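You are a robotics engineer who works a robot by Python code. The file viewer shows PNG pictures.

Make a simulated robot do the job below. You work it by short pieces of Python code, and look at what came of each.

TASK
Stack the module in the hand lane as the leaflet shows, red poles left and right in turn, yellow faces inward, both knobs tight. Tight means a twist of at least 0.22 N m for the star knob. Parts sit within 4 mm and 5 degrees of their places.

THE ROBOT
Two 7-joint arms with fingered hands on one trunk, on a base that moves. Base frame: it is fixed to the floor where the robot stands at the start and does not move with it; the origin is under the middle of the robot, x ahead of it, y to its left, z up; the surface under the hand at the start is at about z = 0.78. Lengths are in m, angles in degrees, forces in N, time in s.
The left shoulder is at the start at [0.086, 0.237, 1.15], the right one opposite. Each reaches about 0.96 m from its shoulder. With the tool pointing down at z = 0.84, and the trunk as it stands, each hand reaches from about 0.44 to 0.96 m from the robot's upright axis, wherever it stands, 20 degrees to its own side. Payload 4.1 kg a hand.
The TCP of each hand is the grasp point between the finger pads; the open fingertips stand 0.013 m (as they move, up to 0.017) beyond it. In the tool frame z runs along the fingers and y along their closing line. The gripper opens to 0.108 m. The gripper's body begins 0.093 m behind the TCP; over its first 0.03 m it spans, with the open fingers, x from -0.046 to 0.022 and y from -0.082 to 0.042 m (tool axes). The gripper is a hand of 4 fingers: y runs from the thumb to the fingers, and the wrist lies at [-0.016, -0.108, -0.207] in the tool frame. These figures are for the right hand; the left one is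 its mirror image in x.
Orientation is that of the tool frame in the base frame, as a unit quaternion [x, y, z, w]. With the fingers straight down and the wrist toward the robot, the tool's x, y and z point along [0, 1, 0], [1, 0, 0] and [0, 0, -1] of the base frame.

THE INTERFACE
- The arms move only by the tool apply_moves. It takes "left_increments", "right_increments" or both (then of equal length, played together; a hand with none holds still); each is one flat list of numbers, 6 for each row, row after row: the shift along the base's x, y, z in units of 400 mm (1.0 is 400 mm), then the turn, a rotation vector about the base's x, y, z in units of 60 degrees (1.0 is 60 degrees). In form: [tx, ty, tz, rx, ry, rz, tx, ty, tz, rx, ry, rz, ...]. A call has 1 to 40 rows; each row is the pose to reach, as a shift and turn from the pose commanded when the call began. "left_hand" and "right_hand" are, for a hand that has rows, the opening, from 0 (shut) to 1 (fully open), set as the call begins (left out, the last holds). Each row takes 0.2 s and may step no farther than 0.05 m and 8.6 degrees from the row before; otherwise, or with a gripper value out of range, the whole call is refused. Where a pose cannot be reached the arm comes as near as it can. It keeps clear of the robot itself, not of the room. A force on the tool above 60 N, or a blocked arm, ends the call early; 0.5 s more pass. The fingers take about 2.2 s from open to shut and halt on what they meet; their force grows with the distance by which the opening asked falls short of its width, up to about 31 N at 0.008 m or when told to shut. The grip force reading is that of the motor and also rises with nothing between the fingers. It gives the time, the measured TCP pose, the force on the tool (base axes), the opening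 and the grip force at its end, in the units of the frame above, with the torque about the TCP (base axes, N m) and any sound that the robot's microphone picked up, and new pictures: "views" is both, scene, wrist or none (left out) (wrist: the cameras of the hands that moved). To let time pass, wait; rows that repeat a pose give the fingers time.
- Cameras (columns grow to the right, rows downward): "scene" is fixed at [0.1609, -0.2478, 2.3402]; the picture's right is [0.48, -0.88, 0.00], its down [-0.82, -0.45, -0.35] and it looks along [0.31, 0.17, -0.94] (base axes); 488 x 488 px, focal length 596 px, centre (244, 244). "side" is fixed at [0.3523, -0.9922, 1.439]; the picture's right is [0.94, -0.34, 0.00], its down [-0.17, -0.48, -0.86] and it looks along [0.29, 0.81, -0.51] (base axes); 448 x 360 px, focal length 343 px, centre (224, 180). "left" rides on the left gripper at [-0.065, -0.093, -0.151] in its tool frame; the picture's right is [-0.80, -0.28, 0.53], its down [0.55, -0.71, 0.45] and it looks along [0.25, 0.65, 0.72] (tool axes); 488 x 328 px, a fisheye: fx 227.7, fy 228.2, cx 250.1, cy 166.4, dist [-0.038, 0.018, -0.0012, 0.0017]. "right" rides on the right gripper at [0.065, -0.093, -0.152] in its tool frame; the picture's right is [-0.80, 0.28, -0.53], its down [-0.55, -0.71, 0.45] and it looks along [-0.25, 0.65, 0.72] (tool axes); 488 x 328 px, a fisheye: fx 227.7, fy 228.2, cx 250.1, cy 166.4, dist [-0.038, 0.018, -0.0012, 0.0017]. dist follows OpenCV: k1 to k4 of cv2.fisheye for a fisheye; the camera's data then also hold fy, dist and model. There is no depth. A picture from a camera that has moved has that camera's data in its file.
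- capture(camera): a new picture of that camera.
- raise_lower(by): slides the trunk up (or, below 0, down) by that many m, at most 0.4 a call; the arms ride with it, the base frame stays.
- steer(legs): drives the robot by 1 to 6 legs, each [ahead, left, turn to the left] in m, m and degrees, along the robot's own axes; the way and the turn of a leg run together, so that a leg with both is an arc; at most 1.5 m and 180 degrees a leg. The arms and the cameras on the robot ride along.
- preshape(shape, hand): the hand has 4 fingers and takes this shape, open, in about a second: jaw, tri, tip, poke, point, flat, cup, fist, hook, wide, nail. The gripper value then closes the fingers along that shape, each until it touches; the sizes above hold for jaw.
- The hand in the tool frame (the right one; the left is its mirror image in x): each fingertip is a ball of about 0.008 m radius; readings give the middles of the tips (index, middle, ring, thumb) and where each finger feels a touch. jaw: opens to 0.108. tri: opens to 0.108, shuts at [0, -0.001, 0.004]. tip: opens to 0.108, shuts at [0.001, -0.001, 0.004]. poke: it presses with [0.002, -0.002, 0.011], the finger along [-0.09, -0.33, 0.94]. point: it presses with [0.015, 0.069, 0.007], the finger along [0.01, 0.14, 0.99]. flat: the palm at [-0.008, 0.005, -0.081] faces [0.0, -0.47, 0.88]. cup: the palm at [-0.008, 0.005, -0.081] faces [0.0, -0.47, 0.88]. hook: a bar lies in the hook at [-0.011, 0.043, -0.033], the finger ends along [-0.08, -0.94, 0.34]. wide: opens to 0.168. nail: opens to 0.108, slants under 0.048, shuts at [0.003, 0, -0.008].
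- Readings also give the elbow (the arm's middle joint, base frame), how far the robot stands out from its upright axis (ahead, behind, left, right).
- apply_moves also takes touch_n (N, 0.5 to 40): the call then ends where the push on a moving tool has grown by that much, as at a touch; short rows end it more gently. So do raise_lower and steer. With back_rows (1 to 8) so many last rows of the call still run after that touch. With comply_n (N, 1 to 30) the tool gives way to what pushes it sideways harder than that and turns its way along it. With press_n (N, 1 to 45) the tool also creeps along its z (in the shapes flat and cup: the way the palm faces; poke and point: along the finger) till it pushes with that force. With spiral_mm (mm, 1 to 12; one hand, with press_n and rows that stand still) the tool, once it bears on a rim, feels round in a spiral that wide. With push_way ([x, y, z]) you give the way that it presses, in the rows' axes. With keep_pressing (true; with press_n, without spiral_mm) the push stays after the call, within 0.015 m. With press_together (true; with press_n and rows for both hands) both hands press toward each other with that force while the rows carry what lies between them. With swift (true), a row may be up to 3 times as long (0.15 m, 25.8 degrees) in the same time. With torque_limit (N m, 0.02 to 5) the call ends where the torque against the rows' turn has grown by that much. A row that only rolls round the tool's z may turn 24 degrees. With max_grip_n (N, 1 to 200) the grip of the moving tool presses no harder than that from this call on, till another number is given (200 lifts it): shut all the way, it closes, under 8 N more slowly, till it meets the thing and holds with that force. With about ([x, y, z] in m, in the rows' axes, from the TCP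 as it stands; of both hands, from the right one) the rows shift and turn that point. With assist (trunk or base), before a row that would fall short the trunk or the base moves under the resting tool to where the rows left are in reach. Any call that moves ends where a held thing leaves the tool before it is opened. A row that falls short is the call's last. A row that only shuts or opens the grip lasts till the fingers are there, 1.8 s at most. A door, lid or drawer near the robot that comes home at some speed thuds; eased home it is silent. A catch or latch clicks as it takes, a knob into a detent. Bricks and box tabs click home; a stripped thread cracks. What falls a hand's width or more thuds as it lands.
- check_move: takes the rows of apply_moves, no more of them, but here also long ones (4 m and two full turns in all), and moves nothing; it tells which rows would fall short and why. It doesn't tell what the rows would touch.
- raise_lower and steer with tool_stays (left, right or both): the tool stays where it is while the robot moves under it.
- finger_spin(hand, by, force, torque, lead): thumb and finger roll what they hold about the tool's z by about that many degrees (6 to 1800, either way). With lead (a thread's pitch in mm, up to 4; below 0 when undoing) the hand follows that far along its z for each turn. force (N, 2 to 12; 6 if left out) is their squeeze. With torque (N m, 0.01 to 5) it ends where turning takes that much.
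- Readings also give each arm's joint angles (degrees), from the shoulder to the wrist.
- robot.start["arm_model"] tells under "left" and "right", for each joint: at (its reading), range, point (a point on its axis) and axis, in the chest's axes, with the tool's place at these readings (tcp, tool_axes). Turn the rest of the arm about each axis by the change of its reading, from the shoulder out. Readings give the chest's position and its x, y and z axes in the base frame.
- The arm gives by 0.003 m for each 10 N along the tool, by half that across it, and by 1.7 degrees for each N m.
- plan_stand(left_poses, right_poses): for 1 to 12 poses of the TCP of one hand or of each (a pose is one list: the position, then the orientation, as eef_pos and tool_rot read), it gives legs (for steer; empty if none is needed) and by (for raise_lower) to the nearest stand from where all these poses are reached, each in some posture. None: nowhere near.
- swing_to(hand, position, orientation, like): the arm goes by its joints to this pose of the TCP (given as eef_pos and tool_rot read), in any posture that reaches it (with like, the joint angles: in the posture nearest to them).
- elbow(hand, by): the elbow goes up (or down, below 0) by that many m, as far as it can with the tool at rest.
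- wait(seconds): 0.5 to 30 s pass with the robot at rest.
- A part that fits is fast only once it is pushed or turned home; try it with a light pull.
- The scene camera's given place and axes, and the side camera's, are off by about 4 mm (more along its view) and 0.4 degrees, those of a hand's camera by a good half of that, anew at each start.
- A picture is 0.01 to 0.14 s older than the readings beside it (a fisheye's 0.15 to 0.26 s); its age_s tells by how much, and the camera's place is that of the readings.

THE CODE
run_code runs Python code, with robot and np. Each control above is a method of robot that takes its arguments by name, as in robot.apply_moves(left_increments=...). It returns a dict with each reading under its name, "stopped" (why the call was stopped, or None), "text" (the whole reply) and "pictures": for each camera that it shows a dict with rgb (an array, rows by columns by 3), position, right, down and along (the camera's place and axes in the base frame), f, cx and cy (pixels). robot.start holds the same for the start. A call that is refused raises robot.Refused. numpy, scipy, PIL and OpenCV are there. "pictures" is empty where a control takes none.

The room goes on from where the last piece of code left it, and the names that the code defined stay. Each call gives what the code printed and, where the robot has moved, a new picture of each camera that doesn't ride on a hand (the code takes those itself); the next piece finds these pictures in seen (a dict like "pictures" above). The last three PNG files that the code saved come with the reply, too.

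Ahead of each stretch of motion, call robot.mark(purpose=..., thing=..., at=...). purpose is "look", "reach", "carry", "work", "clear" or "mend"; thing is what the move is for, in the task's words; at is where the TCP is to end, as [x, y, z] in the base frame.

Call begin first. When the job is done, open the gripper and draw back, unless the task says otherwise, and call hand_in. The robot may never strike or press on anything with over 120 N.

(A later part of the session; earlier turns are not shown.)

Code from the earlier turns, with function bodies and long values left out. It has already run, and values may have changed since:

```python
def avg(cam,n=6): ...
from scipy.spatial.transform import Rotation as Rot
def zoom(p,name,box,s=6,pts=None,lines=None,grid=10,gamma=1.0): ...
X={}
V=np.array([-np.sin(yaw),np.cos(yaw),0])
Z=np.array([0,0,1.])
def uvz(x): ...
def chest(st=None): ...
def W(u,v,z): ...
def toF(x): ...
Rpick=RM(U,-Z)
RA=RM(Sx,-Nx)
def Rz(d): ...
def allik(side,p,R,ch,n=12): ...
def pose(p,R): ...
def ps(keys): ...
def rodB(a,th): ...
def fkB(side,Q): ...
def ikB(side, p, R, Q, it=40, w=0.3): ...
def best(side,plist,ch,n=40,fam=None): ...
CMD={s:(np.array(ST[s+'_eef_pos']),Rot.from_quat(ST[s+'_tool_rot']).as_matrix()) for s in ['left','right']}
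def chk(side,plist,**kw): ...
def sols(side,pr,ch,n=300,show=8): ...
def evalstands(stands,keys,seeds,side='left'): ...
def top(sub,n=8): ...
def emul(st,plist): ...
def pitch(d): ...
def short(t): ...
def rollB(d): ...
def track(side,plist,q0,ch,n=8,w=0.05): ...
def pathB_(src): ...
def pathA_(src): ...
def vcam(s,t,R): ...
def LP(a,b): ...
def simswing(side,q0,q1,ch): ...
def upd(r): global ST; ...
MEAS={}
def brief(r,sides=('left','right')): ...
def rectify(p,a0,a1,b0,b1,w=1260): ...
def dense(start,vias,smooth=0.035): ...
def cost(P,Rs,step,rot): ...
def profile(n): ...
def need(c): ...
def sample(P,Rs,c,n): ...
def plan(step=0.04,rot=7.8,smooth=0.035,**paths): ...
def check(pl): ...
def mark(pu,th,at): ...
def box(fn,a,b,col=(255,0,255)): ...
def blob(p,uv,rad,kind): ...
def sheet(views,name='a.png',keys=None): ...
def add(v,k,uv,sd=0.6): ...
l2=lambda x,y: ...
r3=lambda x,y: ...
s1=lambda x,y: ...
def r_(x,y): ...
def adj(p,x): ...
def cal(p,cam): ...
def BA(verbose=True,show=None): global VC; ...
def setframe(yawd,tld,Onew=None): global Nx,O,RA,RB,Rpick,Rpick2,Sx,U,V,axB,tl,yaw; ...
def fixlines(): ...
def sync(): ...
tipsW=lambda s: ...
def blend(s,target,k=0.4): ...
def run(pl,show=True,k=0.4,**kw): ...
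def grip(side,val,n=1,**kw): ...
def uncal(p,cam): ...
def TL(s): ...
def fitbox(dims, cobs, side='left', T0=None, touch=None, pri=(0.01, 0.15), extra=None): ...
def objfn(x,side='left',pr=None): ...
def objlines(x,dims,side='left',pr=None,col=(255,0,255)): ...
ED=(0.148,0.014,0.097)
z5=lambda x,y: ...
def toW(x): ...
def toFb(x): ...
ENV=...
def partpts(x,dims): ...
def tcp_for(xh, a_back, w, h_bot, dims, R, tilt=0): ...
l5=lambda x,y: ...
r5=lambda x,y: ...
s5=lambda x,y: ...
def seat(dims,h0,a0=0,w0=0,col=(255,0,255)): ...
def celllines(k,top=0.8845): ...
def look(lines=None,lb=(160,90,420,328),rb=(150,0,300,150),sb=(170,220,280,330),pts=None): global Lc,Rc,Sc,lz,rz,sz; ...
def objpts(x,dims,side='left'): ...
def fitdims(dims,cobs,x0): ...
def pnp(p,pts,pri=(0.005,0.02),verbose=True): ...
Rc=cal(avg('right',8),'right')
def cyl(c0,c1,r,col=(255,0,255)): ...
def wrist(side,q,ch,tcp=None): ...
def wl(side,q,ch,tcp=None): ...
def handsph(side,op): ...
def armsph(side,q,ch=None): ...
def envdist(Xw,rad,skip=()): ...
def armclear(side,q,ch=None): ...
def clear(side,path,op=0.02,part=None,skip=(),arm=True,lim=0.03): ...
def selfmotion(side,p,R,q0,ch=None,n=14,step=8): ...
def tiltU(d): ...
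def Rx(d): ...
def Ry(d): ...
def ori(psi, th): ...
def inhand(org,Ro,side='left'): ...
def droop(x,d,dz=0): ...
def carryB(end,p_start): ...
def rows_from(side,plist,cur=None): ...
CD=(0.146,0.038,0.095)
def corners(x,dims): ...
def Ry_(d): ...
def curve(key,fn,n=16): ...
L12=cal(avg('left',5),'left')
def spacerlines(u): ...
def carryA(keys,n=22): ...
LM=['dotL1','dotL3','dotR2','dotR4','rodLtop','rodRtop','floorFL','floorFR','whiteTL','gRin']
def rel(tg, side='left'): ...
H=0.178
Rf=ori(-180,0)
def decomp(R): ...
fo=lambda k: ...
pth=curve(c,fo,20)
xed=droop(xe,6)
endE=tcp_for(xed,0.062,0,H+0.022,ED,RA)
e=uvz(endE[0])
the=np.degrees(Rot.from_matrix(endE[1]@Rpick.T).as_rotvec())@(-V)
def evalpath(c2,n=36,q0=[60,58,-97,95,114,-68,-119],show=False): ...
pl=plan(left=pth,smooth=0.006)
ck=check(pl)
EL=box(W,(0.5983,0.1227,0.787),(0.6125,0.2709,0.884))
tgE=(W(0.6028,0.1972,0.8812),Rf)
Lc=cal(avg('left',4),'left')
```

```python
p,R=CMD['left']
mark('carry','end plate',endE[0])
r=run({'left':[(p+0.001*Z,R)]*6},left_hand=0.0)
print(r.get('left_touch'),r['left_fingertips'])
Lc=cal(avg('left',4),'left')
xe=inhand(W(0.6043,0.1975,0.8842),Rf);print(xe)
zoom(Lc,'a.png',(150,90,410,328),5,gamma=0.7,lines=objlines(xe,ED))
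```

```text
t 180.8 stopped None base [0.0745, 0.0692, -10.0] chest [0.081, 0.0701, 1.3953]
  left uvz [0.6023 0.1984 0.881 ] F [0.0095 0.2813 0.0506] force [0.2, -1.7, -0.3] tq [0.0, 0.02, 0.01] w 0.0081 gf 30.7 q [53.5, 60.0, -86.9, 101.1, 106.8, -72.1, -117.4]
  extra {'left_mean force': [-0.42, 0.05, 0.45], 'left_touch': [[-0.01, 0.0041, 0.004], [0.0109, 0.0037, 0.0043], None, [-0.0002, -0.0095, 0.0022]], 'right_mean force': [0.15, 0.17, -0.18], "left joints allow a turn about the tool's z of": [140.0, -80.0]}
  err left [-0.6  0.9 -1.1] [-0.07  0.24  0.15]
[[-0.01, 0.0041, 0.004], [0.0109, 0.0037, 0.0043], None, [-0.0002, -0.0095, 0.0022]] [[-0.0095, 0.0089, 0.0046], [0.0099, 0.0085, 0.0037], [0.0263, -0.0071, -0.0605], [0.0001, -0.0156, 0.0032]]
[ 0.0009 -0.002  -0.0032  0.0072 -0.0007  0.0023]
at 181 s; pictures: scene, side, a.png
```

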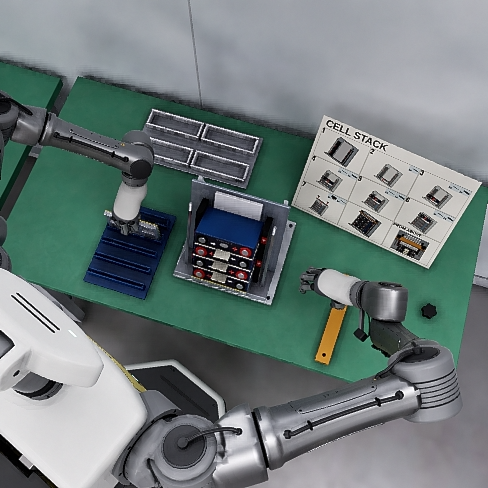

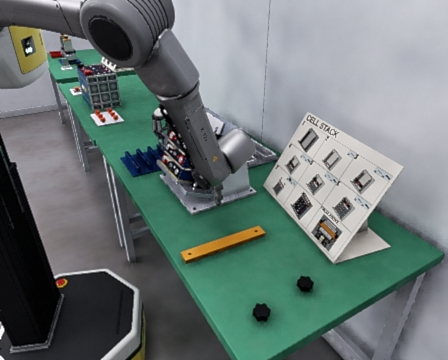

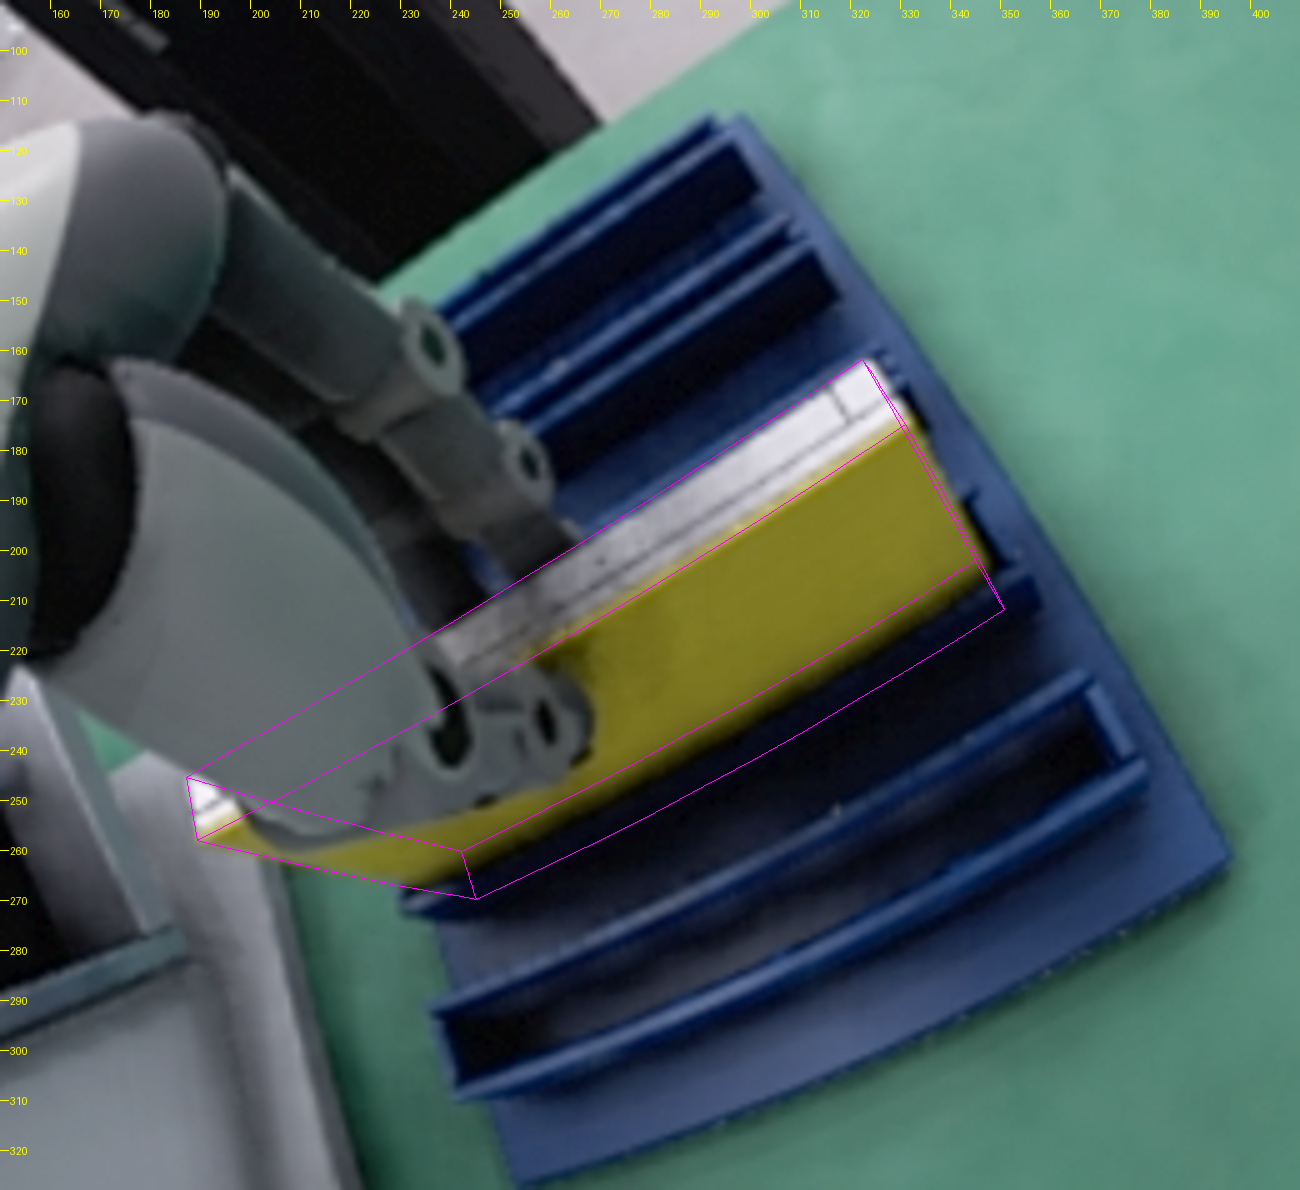

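```python
ENV.pop('E1',None)
xed=droop(xe,6)
endE=tcp_for(xed,0.062,0,H+0.022,ED,RA);e=uvz(endE[0]);the=np.degrees(Rot.from_matrix(endE[1]@Rpick.T).as_rotvec())@(-V);print(e,the,toF(endE[0]))
s=uvz(MEAS['left'][0]);um,vm,thm=0.67,0.175,10
c2=[[*s,-180,0,0],[s[0],s[1],0.925,-180,0,0],[0.5*(0.605+um)+0.005,0.192,0.962,-150,thm*0.5,0],[um,vm,0.978,-90,thm,0],[um,vm+0.008,0.978,-35,-5,0],[um-0.05,0.185,0.995,-6,-32,0],[0.545,0.15,1.055,0,-60,0],[0.50,0.06,1.108,0,-70,0],[0.497,-0.03,1.114,0,-the,0],[0.509,-0.078,1.101,0,-the,0],[*e,0,-the,0]]
p2=curve(c2,fo,50);p2[-1]=endE
for d_ in (0,6,12): print(clear('left',p2,op=0.014,part=(droop(xe,d_),ED),lim=0.035,skip=('table',)))
pl=plan(left=p2,step=0.034,rot=7.8,smooth=0.004);print(len(pl['left']))
for p,R in pl['left'][:7]:
    f=objfn(xe,'left',(p,R));print(uvz(p).round(3),'bottom',uvz(f(0.074,0,0.097)).round(3))
print(check(pl))
```

```text
[ 0.5355 -0.0838  1.0865] 71.71086859126454 [ 0.156  -0.0009  0.2093]
{'part-gL': (26.3, 1.0), 'part-gR': (26.3, 1.0), 'part-rodL': (28.2, 0.85), 'part-rodR': (28.6, 1.0), 'part-rack': (-14.3, 0.0), 'part-stack': (28.3, 1.0), 'q_end': [-1.0, 5.0, -57.0, 96.0, -107.0, -78.0, 93.0], 'minmargin': 16}
{'part-gL': (20.3, 1.0), 'part-gR': (20.3, 1.0), 'part-rodL': (28.0, 0.85), 'part-rodR': (28.6, 1.0), 'part-rack': (-14.9, 0.0), 'part-stack': (21.9, 1.0), 'q_end': [-1.0, 5.0, -57.0, 96.0, -107.0, -78.0, 93.0], 'minmargin': 16}
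{'part-gL': (19.4, 1.0), 'part-gR': (19.4, 1.0), 'part-rodL': (28.6, 1.0), 'part-rodR': (28.6, 1.0), 'part-rack': (-14.6, 0.0), 'part-stack': (11.8, 1.0), 'q_end': [-1.0, 5.0, -57.0, 96.0, -107.0, -78.0, 93.0], 'minmargin': 16}
40
[0.602 0.198 0.893] bottom [0.605 0.124 0.8  ]
[0.602 0.198 0.919] bottom [0.605 0.124 0.825]
[0.612 0.197 0.941] bottom [0.625 0.123 0.847]
[0.624 0.196 0.95 ] bottom [0.648 0.124 0.856]
[0.633 0.194 0.956] bottom [0.669 0.127 0.863]
[0.641 0.192 0.961] bottom [0.687 0.132 0.868]
[0.647 0.19  0.965] bottom [0.701 0.137 0.872]
every row is in reach
at 181 s; pictures: scene, side
```

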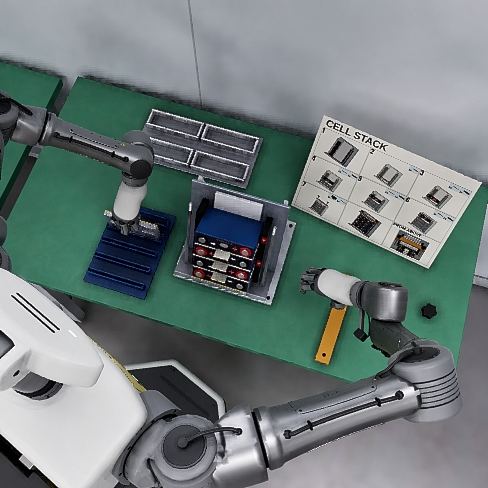

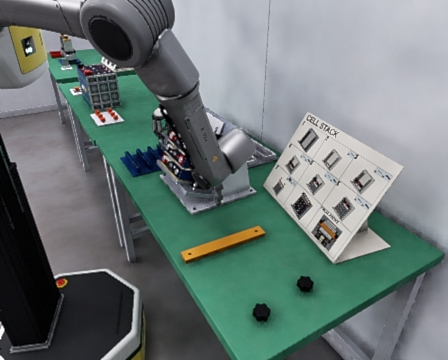

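```python
rows=pl['left'];k_=[i for i,(p,R) in enumerate(rows) if uvz(p)[1]<0.135][0];print(k_,uvz(rows[k_-1][0]))
mark('carry','end plate',endE[0])
r=run({'left':rows[:k_]})
print(r.get('left_touch'),r['left_fingertips'])
Lc=cal(avg('left',4),'left');zoom(Lc,'a.png',(150,90,410,328),5,gamma=0.7,lines=objlines(xed,ED))
Rc=cal(avg('right',4),'right');zoom(Rc,'b.png',(210,0,360,100),7,gamma=0.7,lines=objlines(xed,ED))
```

```text
31 [0.5355 0.1395 1.065 ]
t 187.6 stopped None base [0.0745, 0.0691, -10.0] chest [0.0788, 0.0689, 1.3978]
  left uvz [0.5348 0.1388 1.0657] F [0.148  0.2217 0.1902] force [-0.7, -0.2, -3.1] tq [-0.04, 0.13, 0.0] w 0.0043 gf 31.4 q [-14.2, 38.1, -55.4, 120.9, -92.0, -80.3, 101.0]
  extra {'left_touch': [[-0.0108, 0.0043, 0.0035], [0.0091, 0.0048, 0.0033], None, [0.0001, -0.0098, 0.0041]], "left joints allow a turn about the tool's z of": [90.0, -110.0]}
  err left [-0.6 -0.8  0.7] [-0.36  0.35 -0.  ]
[[-0.0108, 0.0043, 0.0035], [0.0091, 0.0048, 0.0033], None, [0.0001, -0.0098, 0.0041]] [[-0.0104, 0.0087, 0.0055], [0.0078, 0.0101, 0.0042], [0.027, -0.0044, -0.0705], [0.0003, -0.0147, 0.0024]]
at 188 s; pictures: scene, side, a.png, b.png
```

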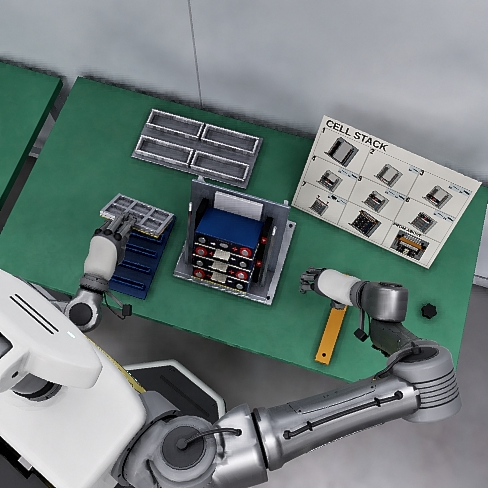

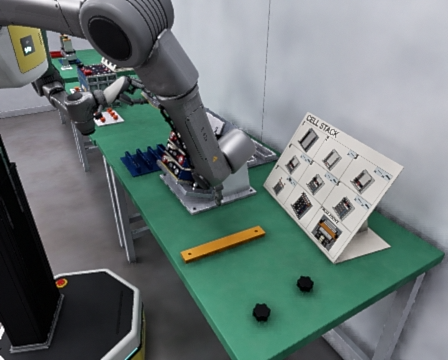

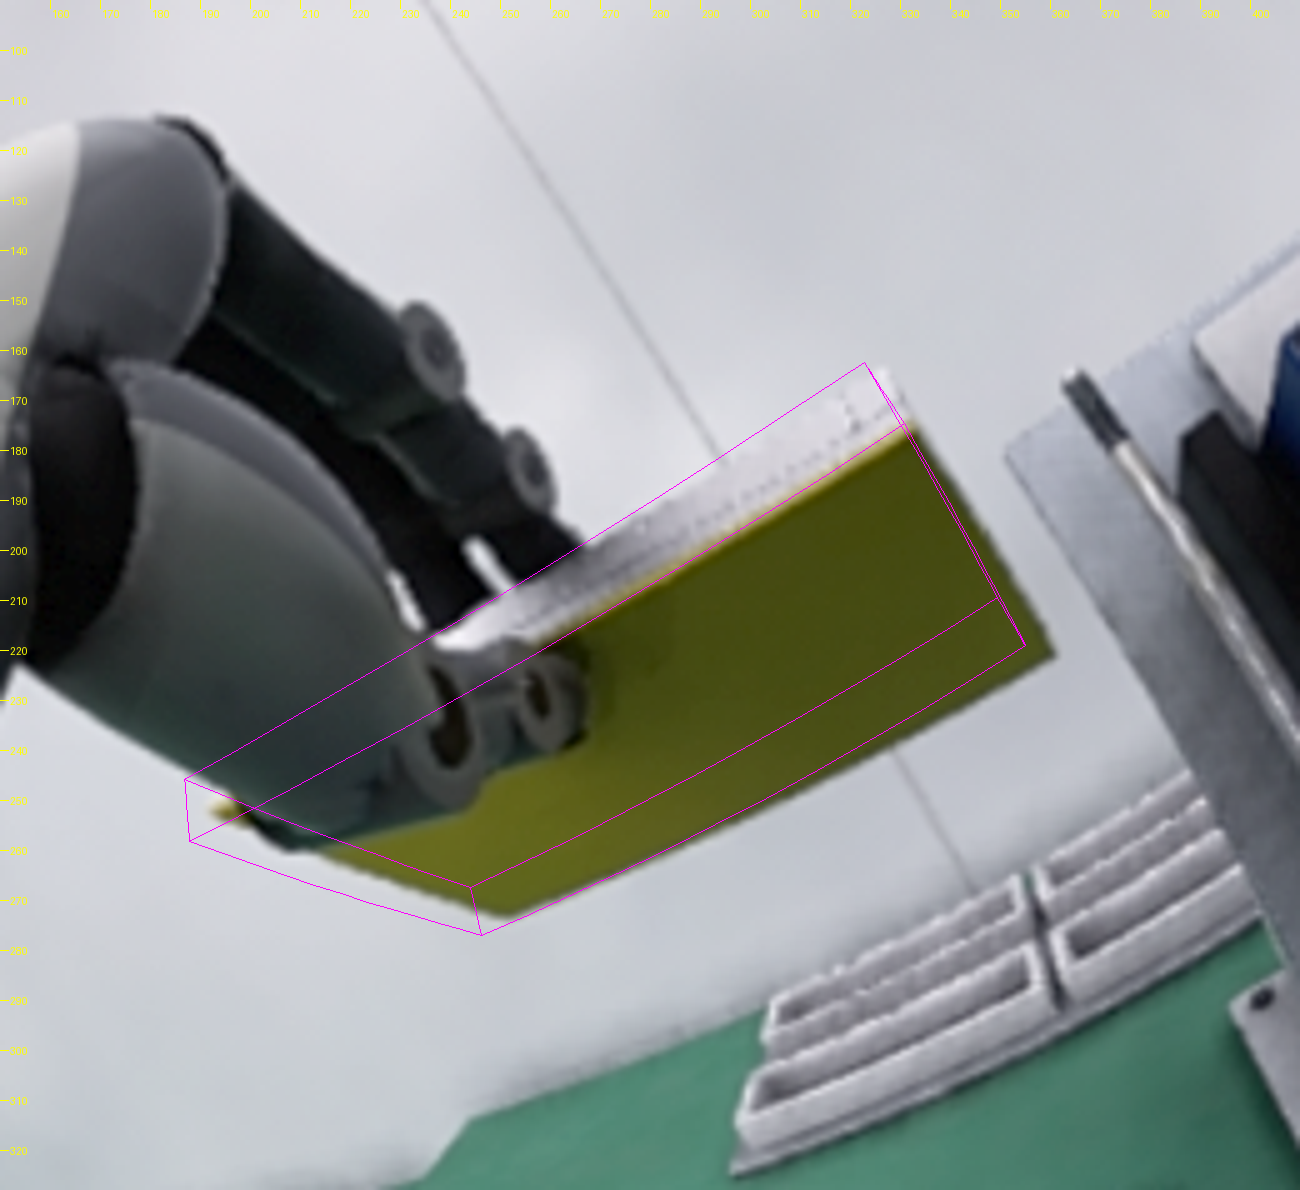

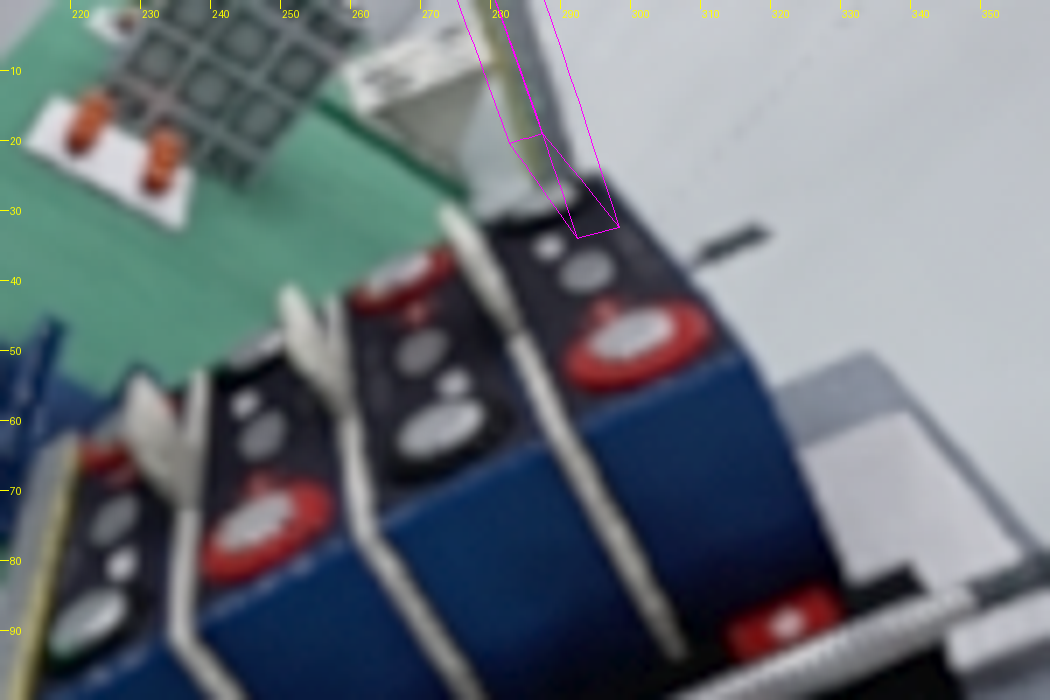

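```python
lz_=lambda x,y:(150+x/5,90+y/5)
Sc=cal(avg('scene',3),'scene')
co=[(Lc,(-1,-1,0),*lz_(917,425)),(Lc,(-1,-1,1),*lz_(1057,655)),(Lc,(1,-1,1),*lz_(508,917)),(Lc,(1,-1,0),*lz_(207,815))]
xh=fitbox(ED,co,T0=xed,pri=(0.003,0.15))
endE=tcp_for(xh,0.062,0,H+0.02,ED,RA);print(toF(endE[0]))
p0,R0_=CMD['left']
dR=endE[1]@rows[-1][1].T;dp=endE[0]-rows[-1][0];n_=len(rows)-k_
rest=[(p+dp*(i+1)/n_,Rot.from_rotvec(Rot.from_matrix(dR).as_rotvec()*min(1,(i+1)/4)).as_matrix()@R) for i,(p,R) in enumerate(rows[k_:])]
print(clear('left',rest,op=0.014,part=(xh,ED),lim=0.035,skip=('table',)),clear('left',rest,op=0.014,part=(droop(xh,4),ED),lim=0.035,skip=('table',),arm=False))
pl=plan(left=rest,step=0.034,rot=6,smooth=0.004);print(len(pl['left']),check(pl))
zoom(Sc,'c.png',(80,170,190,280),8,gamma=0.7,lines=objlines(xh,ED))
```

```text
in hand mm [-1.1 -0.6 -2.3] deg [ 8.38 -2.77  4.02] sd [0.3 0.5 0.8] [0.35 0.31 0.28] res [-0.2  0.5  0.6 -0.8 -0.8  0.6  0.3 -0.3]
[0.1569 0.0012 0.2058]
{'part-gL': (20.4, 1.0), 'part-gR': (20.4, 1.0), 'part-rodL': (26.1, 0.11), 'part-rodR': (29.0, 1.0), 'part-stack': (18.1, 0.35), 'q_end': [-1.0, 3.0, -56.0, 92.0, -109.0, -83.0, 97.0], 'minmargin': 24} {'part-gL': (19.9, 1.0), 'part-gR': (19.9, 1.0), 'part-rodL': (26.9, 0.11), 'part-rodR': (28.9, 1.0), 'part-stack': (11.8, 0.35)}
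10 every row is in reach
at 188 s; pictures: scene, side, c.png
```

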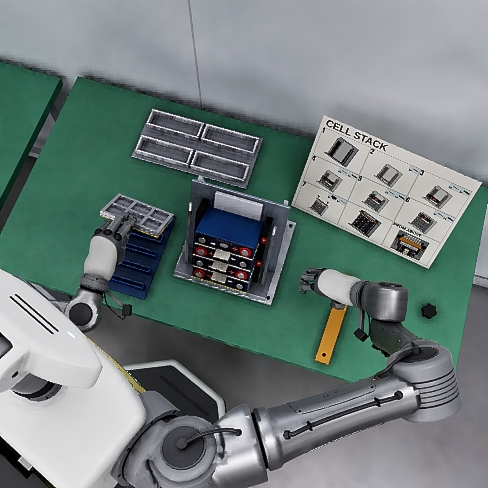

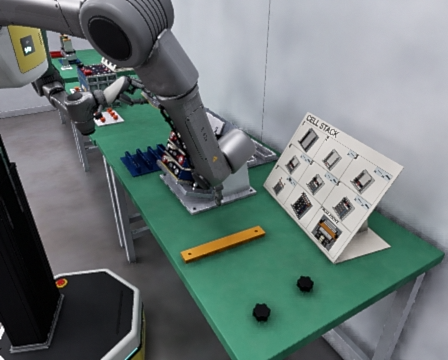

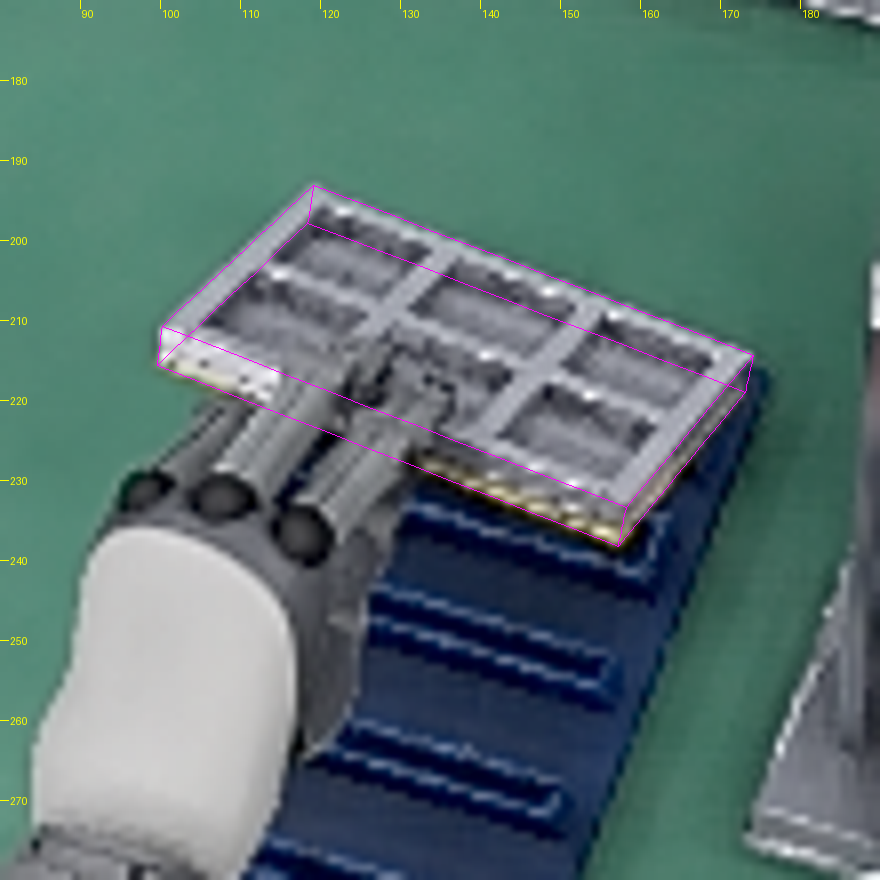

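```python
mark('carry','end plate',endE[0])
r=run(pl)
print(r.get('left_touch'))
look(lines=objlines(xh,ED)+seat(CD,0.140,col=(0,255,255)),pts=np.array([X[k] for k in LM+['whiteTR','backTR']]),lb=(160,110,440,328),rb=(250,0,400,120),sb=(170,185,280,295))
```

```text
t 190.9 stopped None base [0.0745, 0.0691, -10.0] chest [0.0786, 0.0681, 1.3984]
  left uvz [ 0.5341 -0.0831  1.0835] F [ 0.156  -0.0002  0.2061] force [1.0, 0.4, -3.8] tq [-0.02, 0.11, 0.01] w 0.0051 gf 30.8 q [1.2, 4.2, -58.1, 92.1, -107.6, -84.9, 95.9]
  extra {'left_touch': [[-0.0094, 0.0035, 0.0044], [0.0096, 0.0038, 0.0038], None, [0.0005, -0.0101, 0.0041]], "left joints allow a turn about the tool's z of": [160.0, -30.0]}
  err left [ 1.1 -1.2 -0.1] [ 0.02  0.08 -0.1 ]
[[-0.0094, 0.0035, 0.0044], [0.0096, 0.0038, 0.0038], None, [0.0005, -0.0101, 0.0041]]
at 191 s; pictures: scene, side, a.png, b.png, c.png
```

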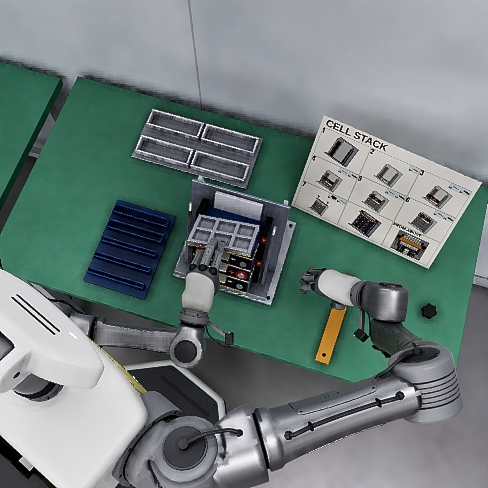

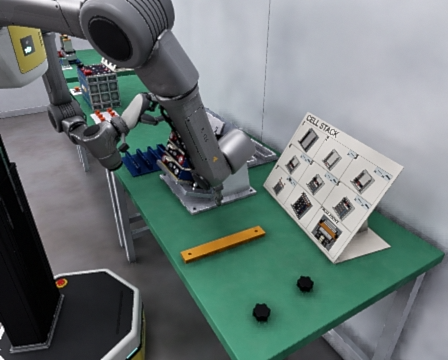

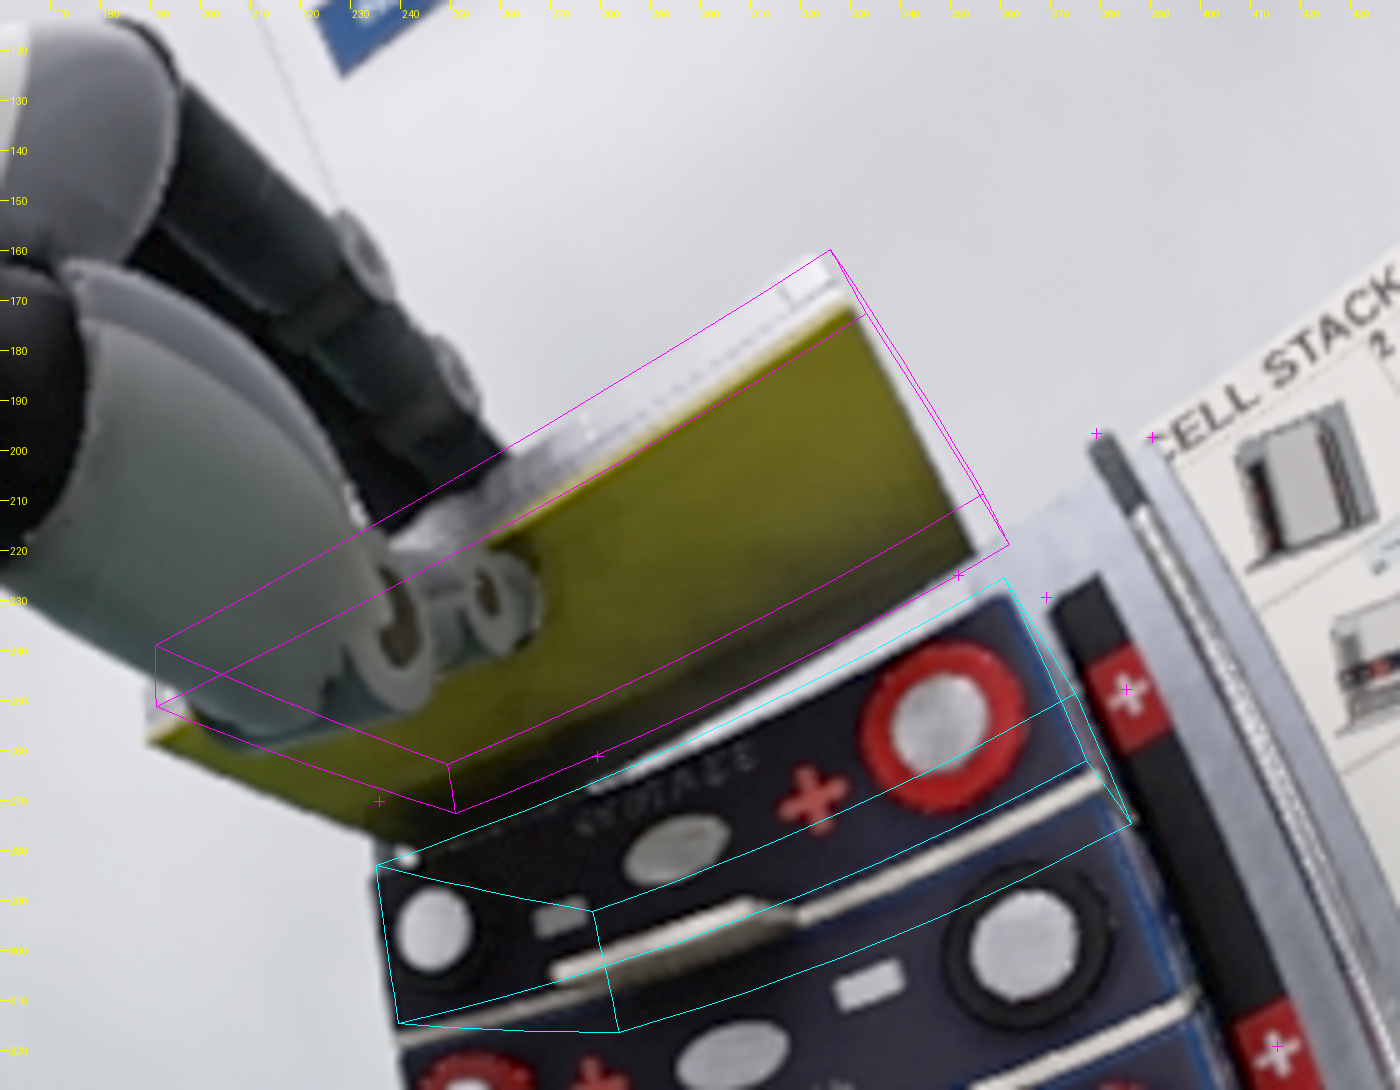

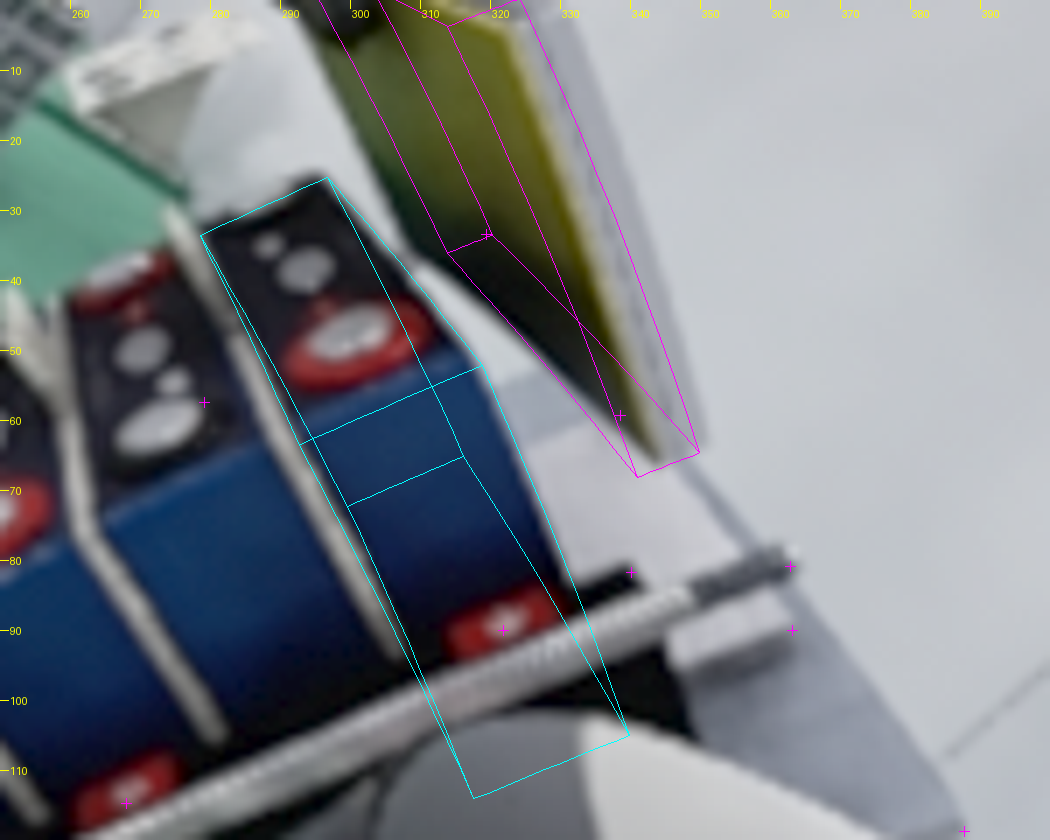

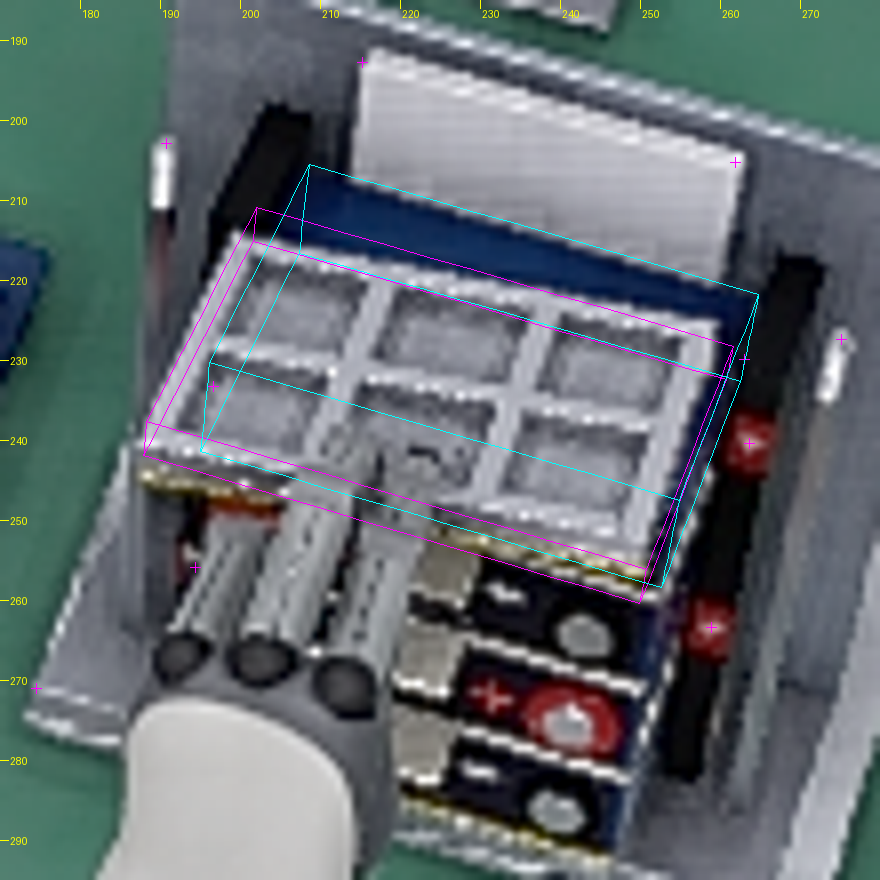

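```python
Lp=pnp(Lc,[(X['rodRtop'],lz(1099,436)),(X['dotR4'],lz(1129,694)),(X['dotR2'],lz(1277,1052)),(X['backTR'],lz(1155,443))],pri=(0.003,0.008))
Rp=pnp(Rc,[(X['dotR4'],rz(505,624)),(X['dotR2'],rz(128,790)),(X['gRin'],rz(628,563)),(X['rodRtop'],rz(795,560))],pri=(0.002,0.005))
co=[(Lp,(-1,-1,0),*lz(853,306)),(Lp,(-1,-1,1),*lz(980,558)),(Lp,(1,-1,0),*lz(147,742)),
 (Rp,(-1,-1,1),*rz(663,468)),(Rp,(1,-1,1),*rz(413,258)),(Rp,(-1,-1,0),*rz(505,35)),
 (Sc,(1,1,1),*sz(237,232)),(Sc,(-1,1,1),*sz(720,322))]
xh=fitbox(ED,co,T0=xh)
for p in objpts(xh,ED): print((toF(p)*1000).round(1))
zoom(Lp,'a.png',(160,110,440,328),5,gamma=0.6,lines=objlines(xh,ED))
zoom(Rp,'b.png',(250,0,400,120),7,gamma=0.6,lines=objlines(xh,ED))
zoom(Sc,'c.png',(170,185,280,295),8,gamma=0.6,lines=objlines(xh,ED))
```

```text
cam shift (a,w,h) mm [-0.1  0.4  0.3] rot deg [ 0.15 -0.19 -0.14] res [-0.   0.3 -0.2  0.1  0.1 -0.1  0.1 -0.3]
cam shift (a,w,h) mm [-0.4 -0.8 -0.6] rot deg [ 0.15 -0.11 -0.14] res [-0.  -0.3 -0.1  0.5  0.7  0.2 -0.5 -0.3]
in hand mm [ 1.1 -0.5  0.7] deg [10.17  0.36 -1.8 ] sd [0.3 0.4 0.4] [0.33 0.22 0.23] res [-0.3  0.4  1.3 -1.5  1.2 -0.2 -1.4  1.  -1.4 -1.6 -0.4 -1.  -1.4 -1.  -1.  -2.3]
[152.1 -73.4 206.3]
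[ 55.2 -69.2 203. ]
[151.7 -71.9 220.2]
[ 54.8 -67.7 216.9]
[158.9  73.7 191. ]
[ 62.1  77.8 187.7]
[158.5  75.1 204.9]
[ 61.6  79.3 201.6]
at 191 s; pictures: a.png, b.png, c.png
```

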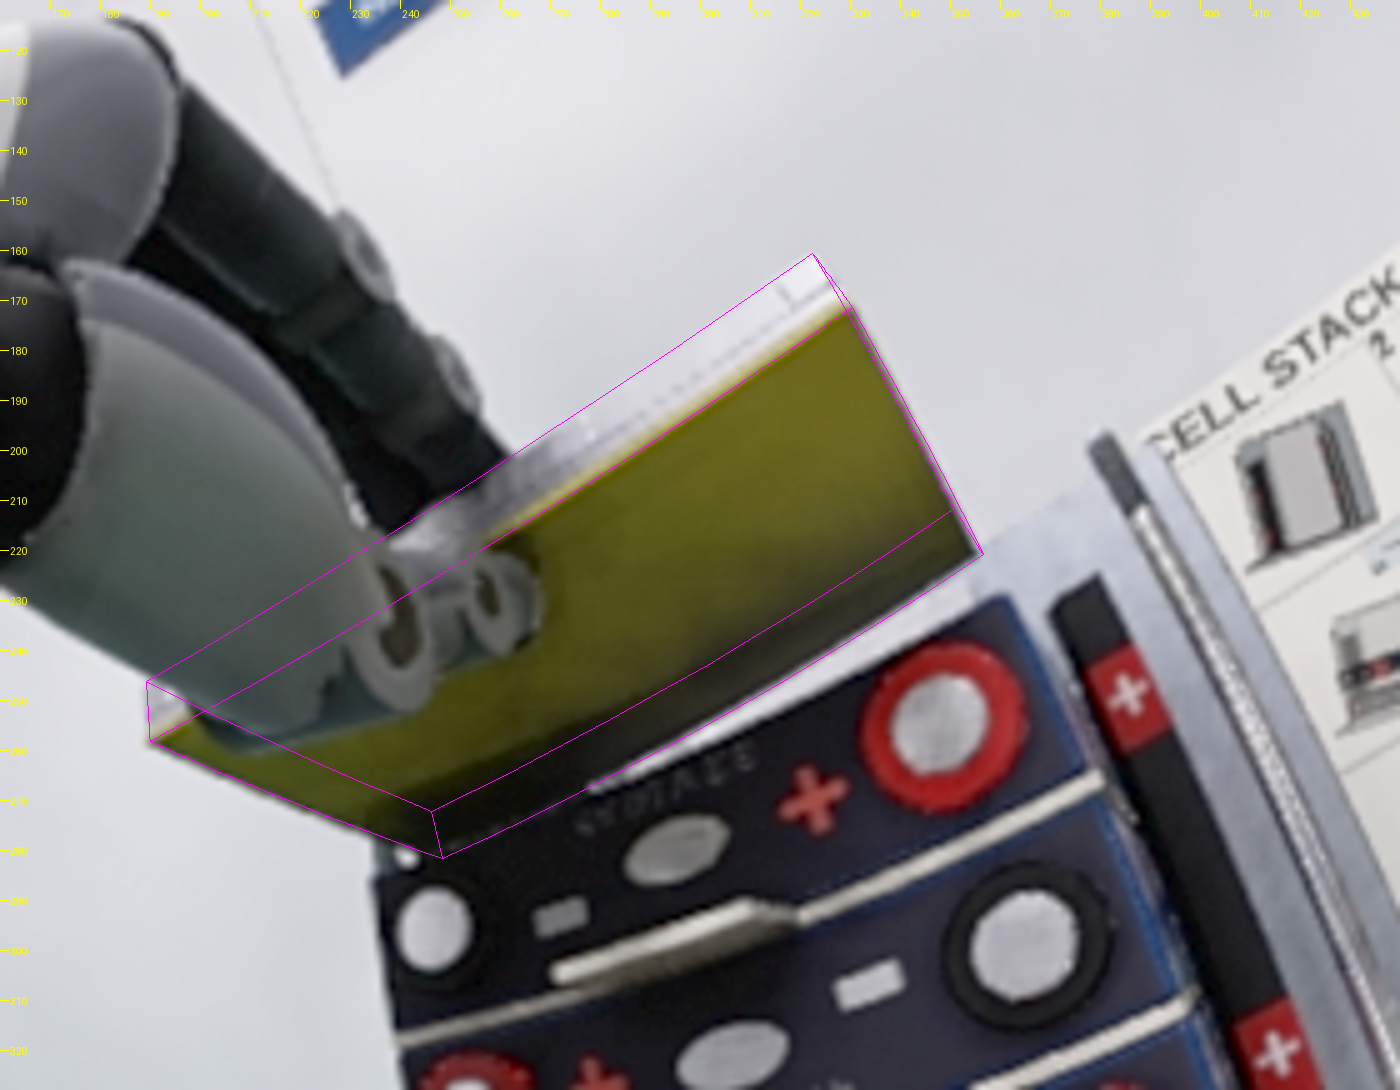

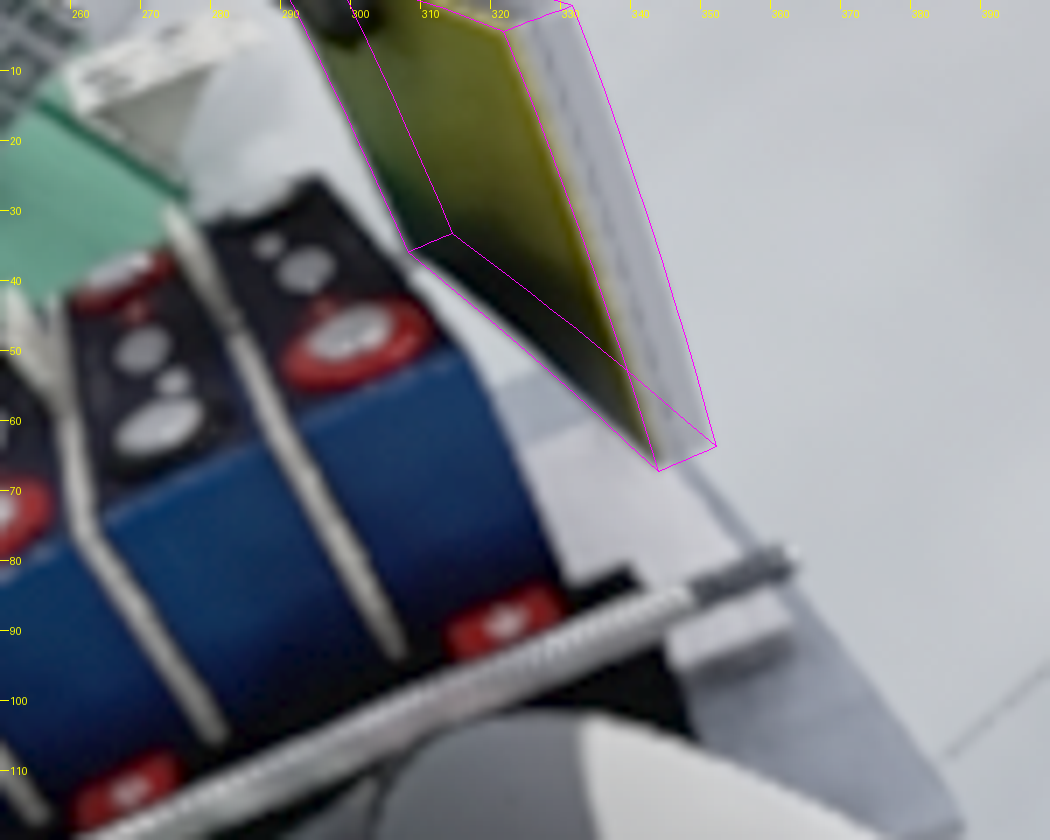

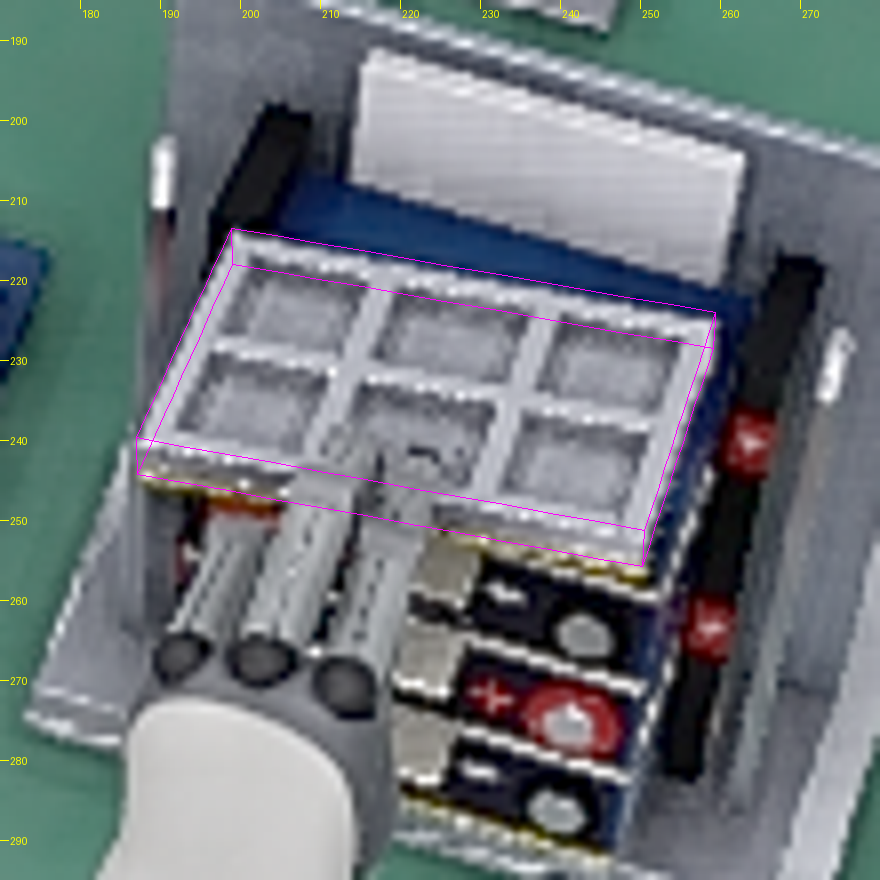

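```python
xl=xh.copy();xl[5]=np.radians(-0.3);xl[4]=np.radians(0.0)
tg=tcp_for(xl,0.016,0,0.196,ED,RA)
for p in [objfn(xh,'left',tg)(a*0.074,-0.007,c*0.097) for a in (-1,1) for c in (0,1)]: print((toF(p)*1000).round(1))
c1=rel(tg);p,R=CMD['left'];rv=Rot.from_matrix(c1[1]@R.T).as_rotvec()
rows=[(p+(c1[0]-p)*f,Rot.from_rotvec(rv*g).as_matrix()@R) for f,g in [(0.1,0.35),(0.35,0.75),(0.7,1),(0.92,1),(1,1)]]
for rr in rows: print([(toF(objfn(xh,'left',rr)(a*0.074,-0.007,0.097))*1000).round(1) for a in (-1,1)])
mark('carry','end plate',tg[0])
r=run({'left':rows})
print(r.get('left_touch'))
look(lines=objlines(xh,ED)+seat(CD,0.140,col=(0,255,255)),pts=np.array([X[k] for k in LM+['whiteTR','backTR']]),lb=(160,110,440,328),rb=(250,0,400,120),sb=(170,185,280,295))
```

```text
[112.7 -74.2 198. ]
[ 15.7 -73.8 198. ]
[113.3  73.8 194. ]
[ 16.3  74.2 194. ]
[array([ 52.4, -69.7, 201.9]), array([ 57.1,  77.8, 190.4])]
[array([ 42.9, -71.4, 200.3]), array([ 45.1,  76.5, 193.4])]
[array([ 28.8, -72.6, 198.8]), array([ 29.5,  75.4, 194.7])]
[array([ 19.5, -72.8, 198.2]), array([ 20.2,  75.2, 194.1])]
[array([ 16.2, -72.8, 197.9]), array([ 16.8,  75.1, 193.9])]
t 192.4 stopped None base [0.0745, 0.0692, -10.0] chest [0.079, 0.0682, 1.3984]
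  left uvz [ 0.5713 -0.0835  1.0615] F [ 0.113  -0.0007  0.2016] force [0.0, -1.1, -3.3] tq [-0.01, 0.15, -0.02] w 0.0037 gf 31.2 q [4.6, 8.6, -56.7, 88.7, -105.7, -81.2, 100.4]
  extra {'left_touch': [[-0.0103, 0.0042, 0.0042], [0.0082, 0.0046, 0.0025], None, [0.0006, -0.0104, 0.004]], "left joints allow a turn about the tool's z of": [170.0, -40.0]}
  err left [ 0.6 -0.3 -1.9] [-0.09 -0.14 -0.06]
[[-0.0103, 0.0042, 0.0042], [0.0082, 0.0046, 0.0025], None, [0.0006, -0.0104, 0.004]]
at 192 s; pictures: scene, side, a.png, b.png, c.png
```

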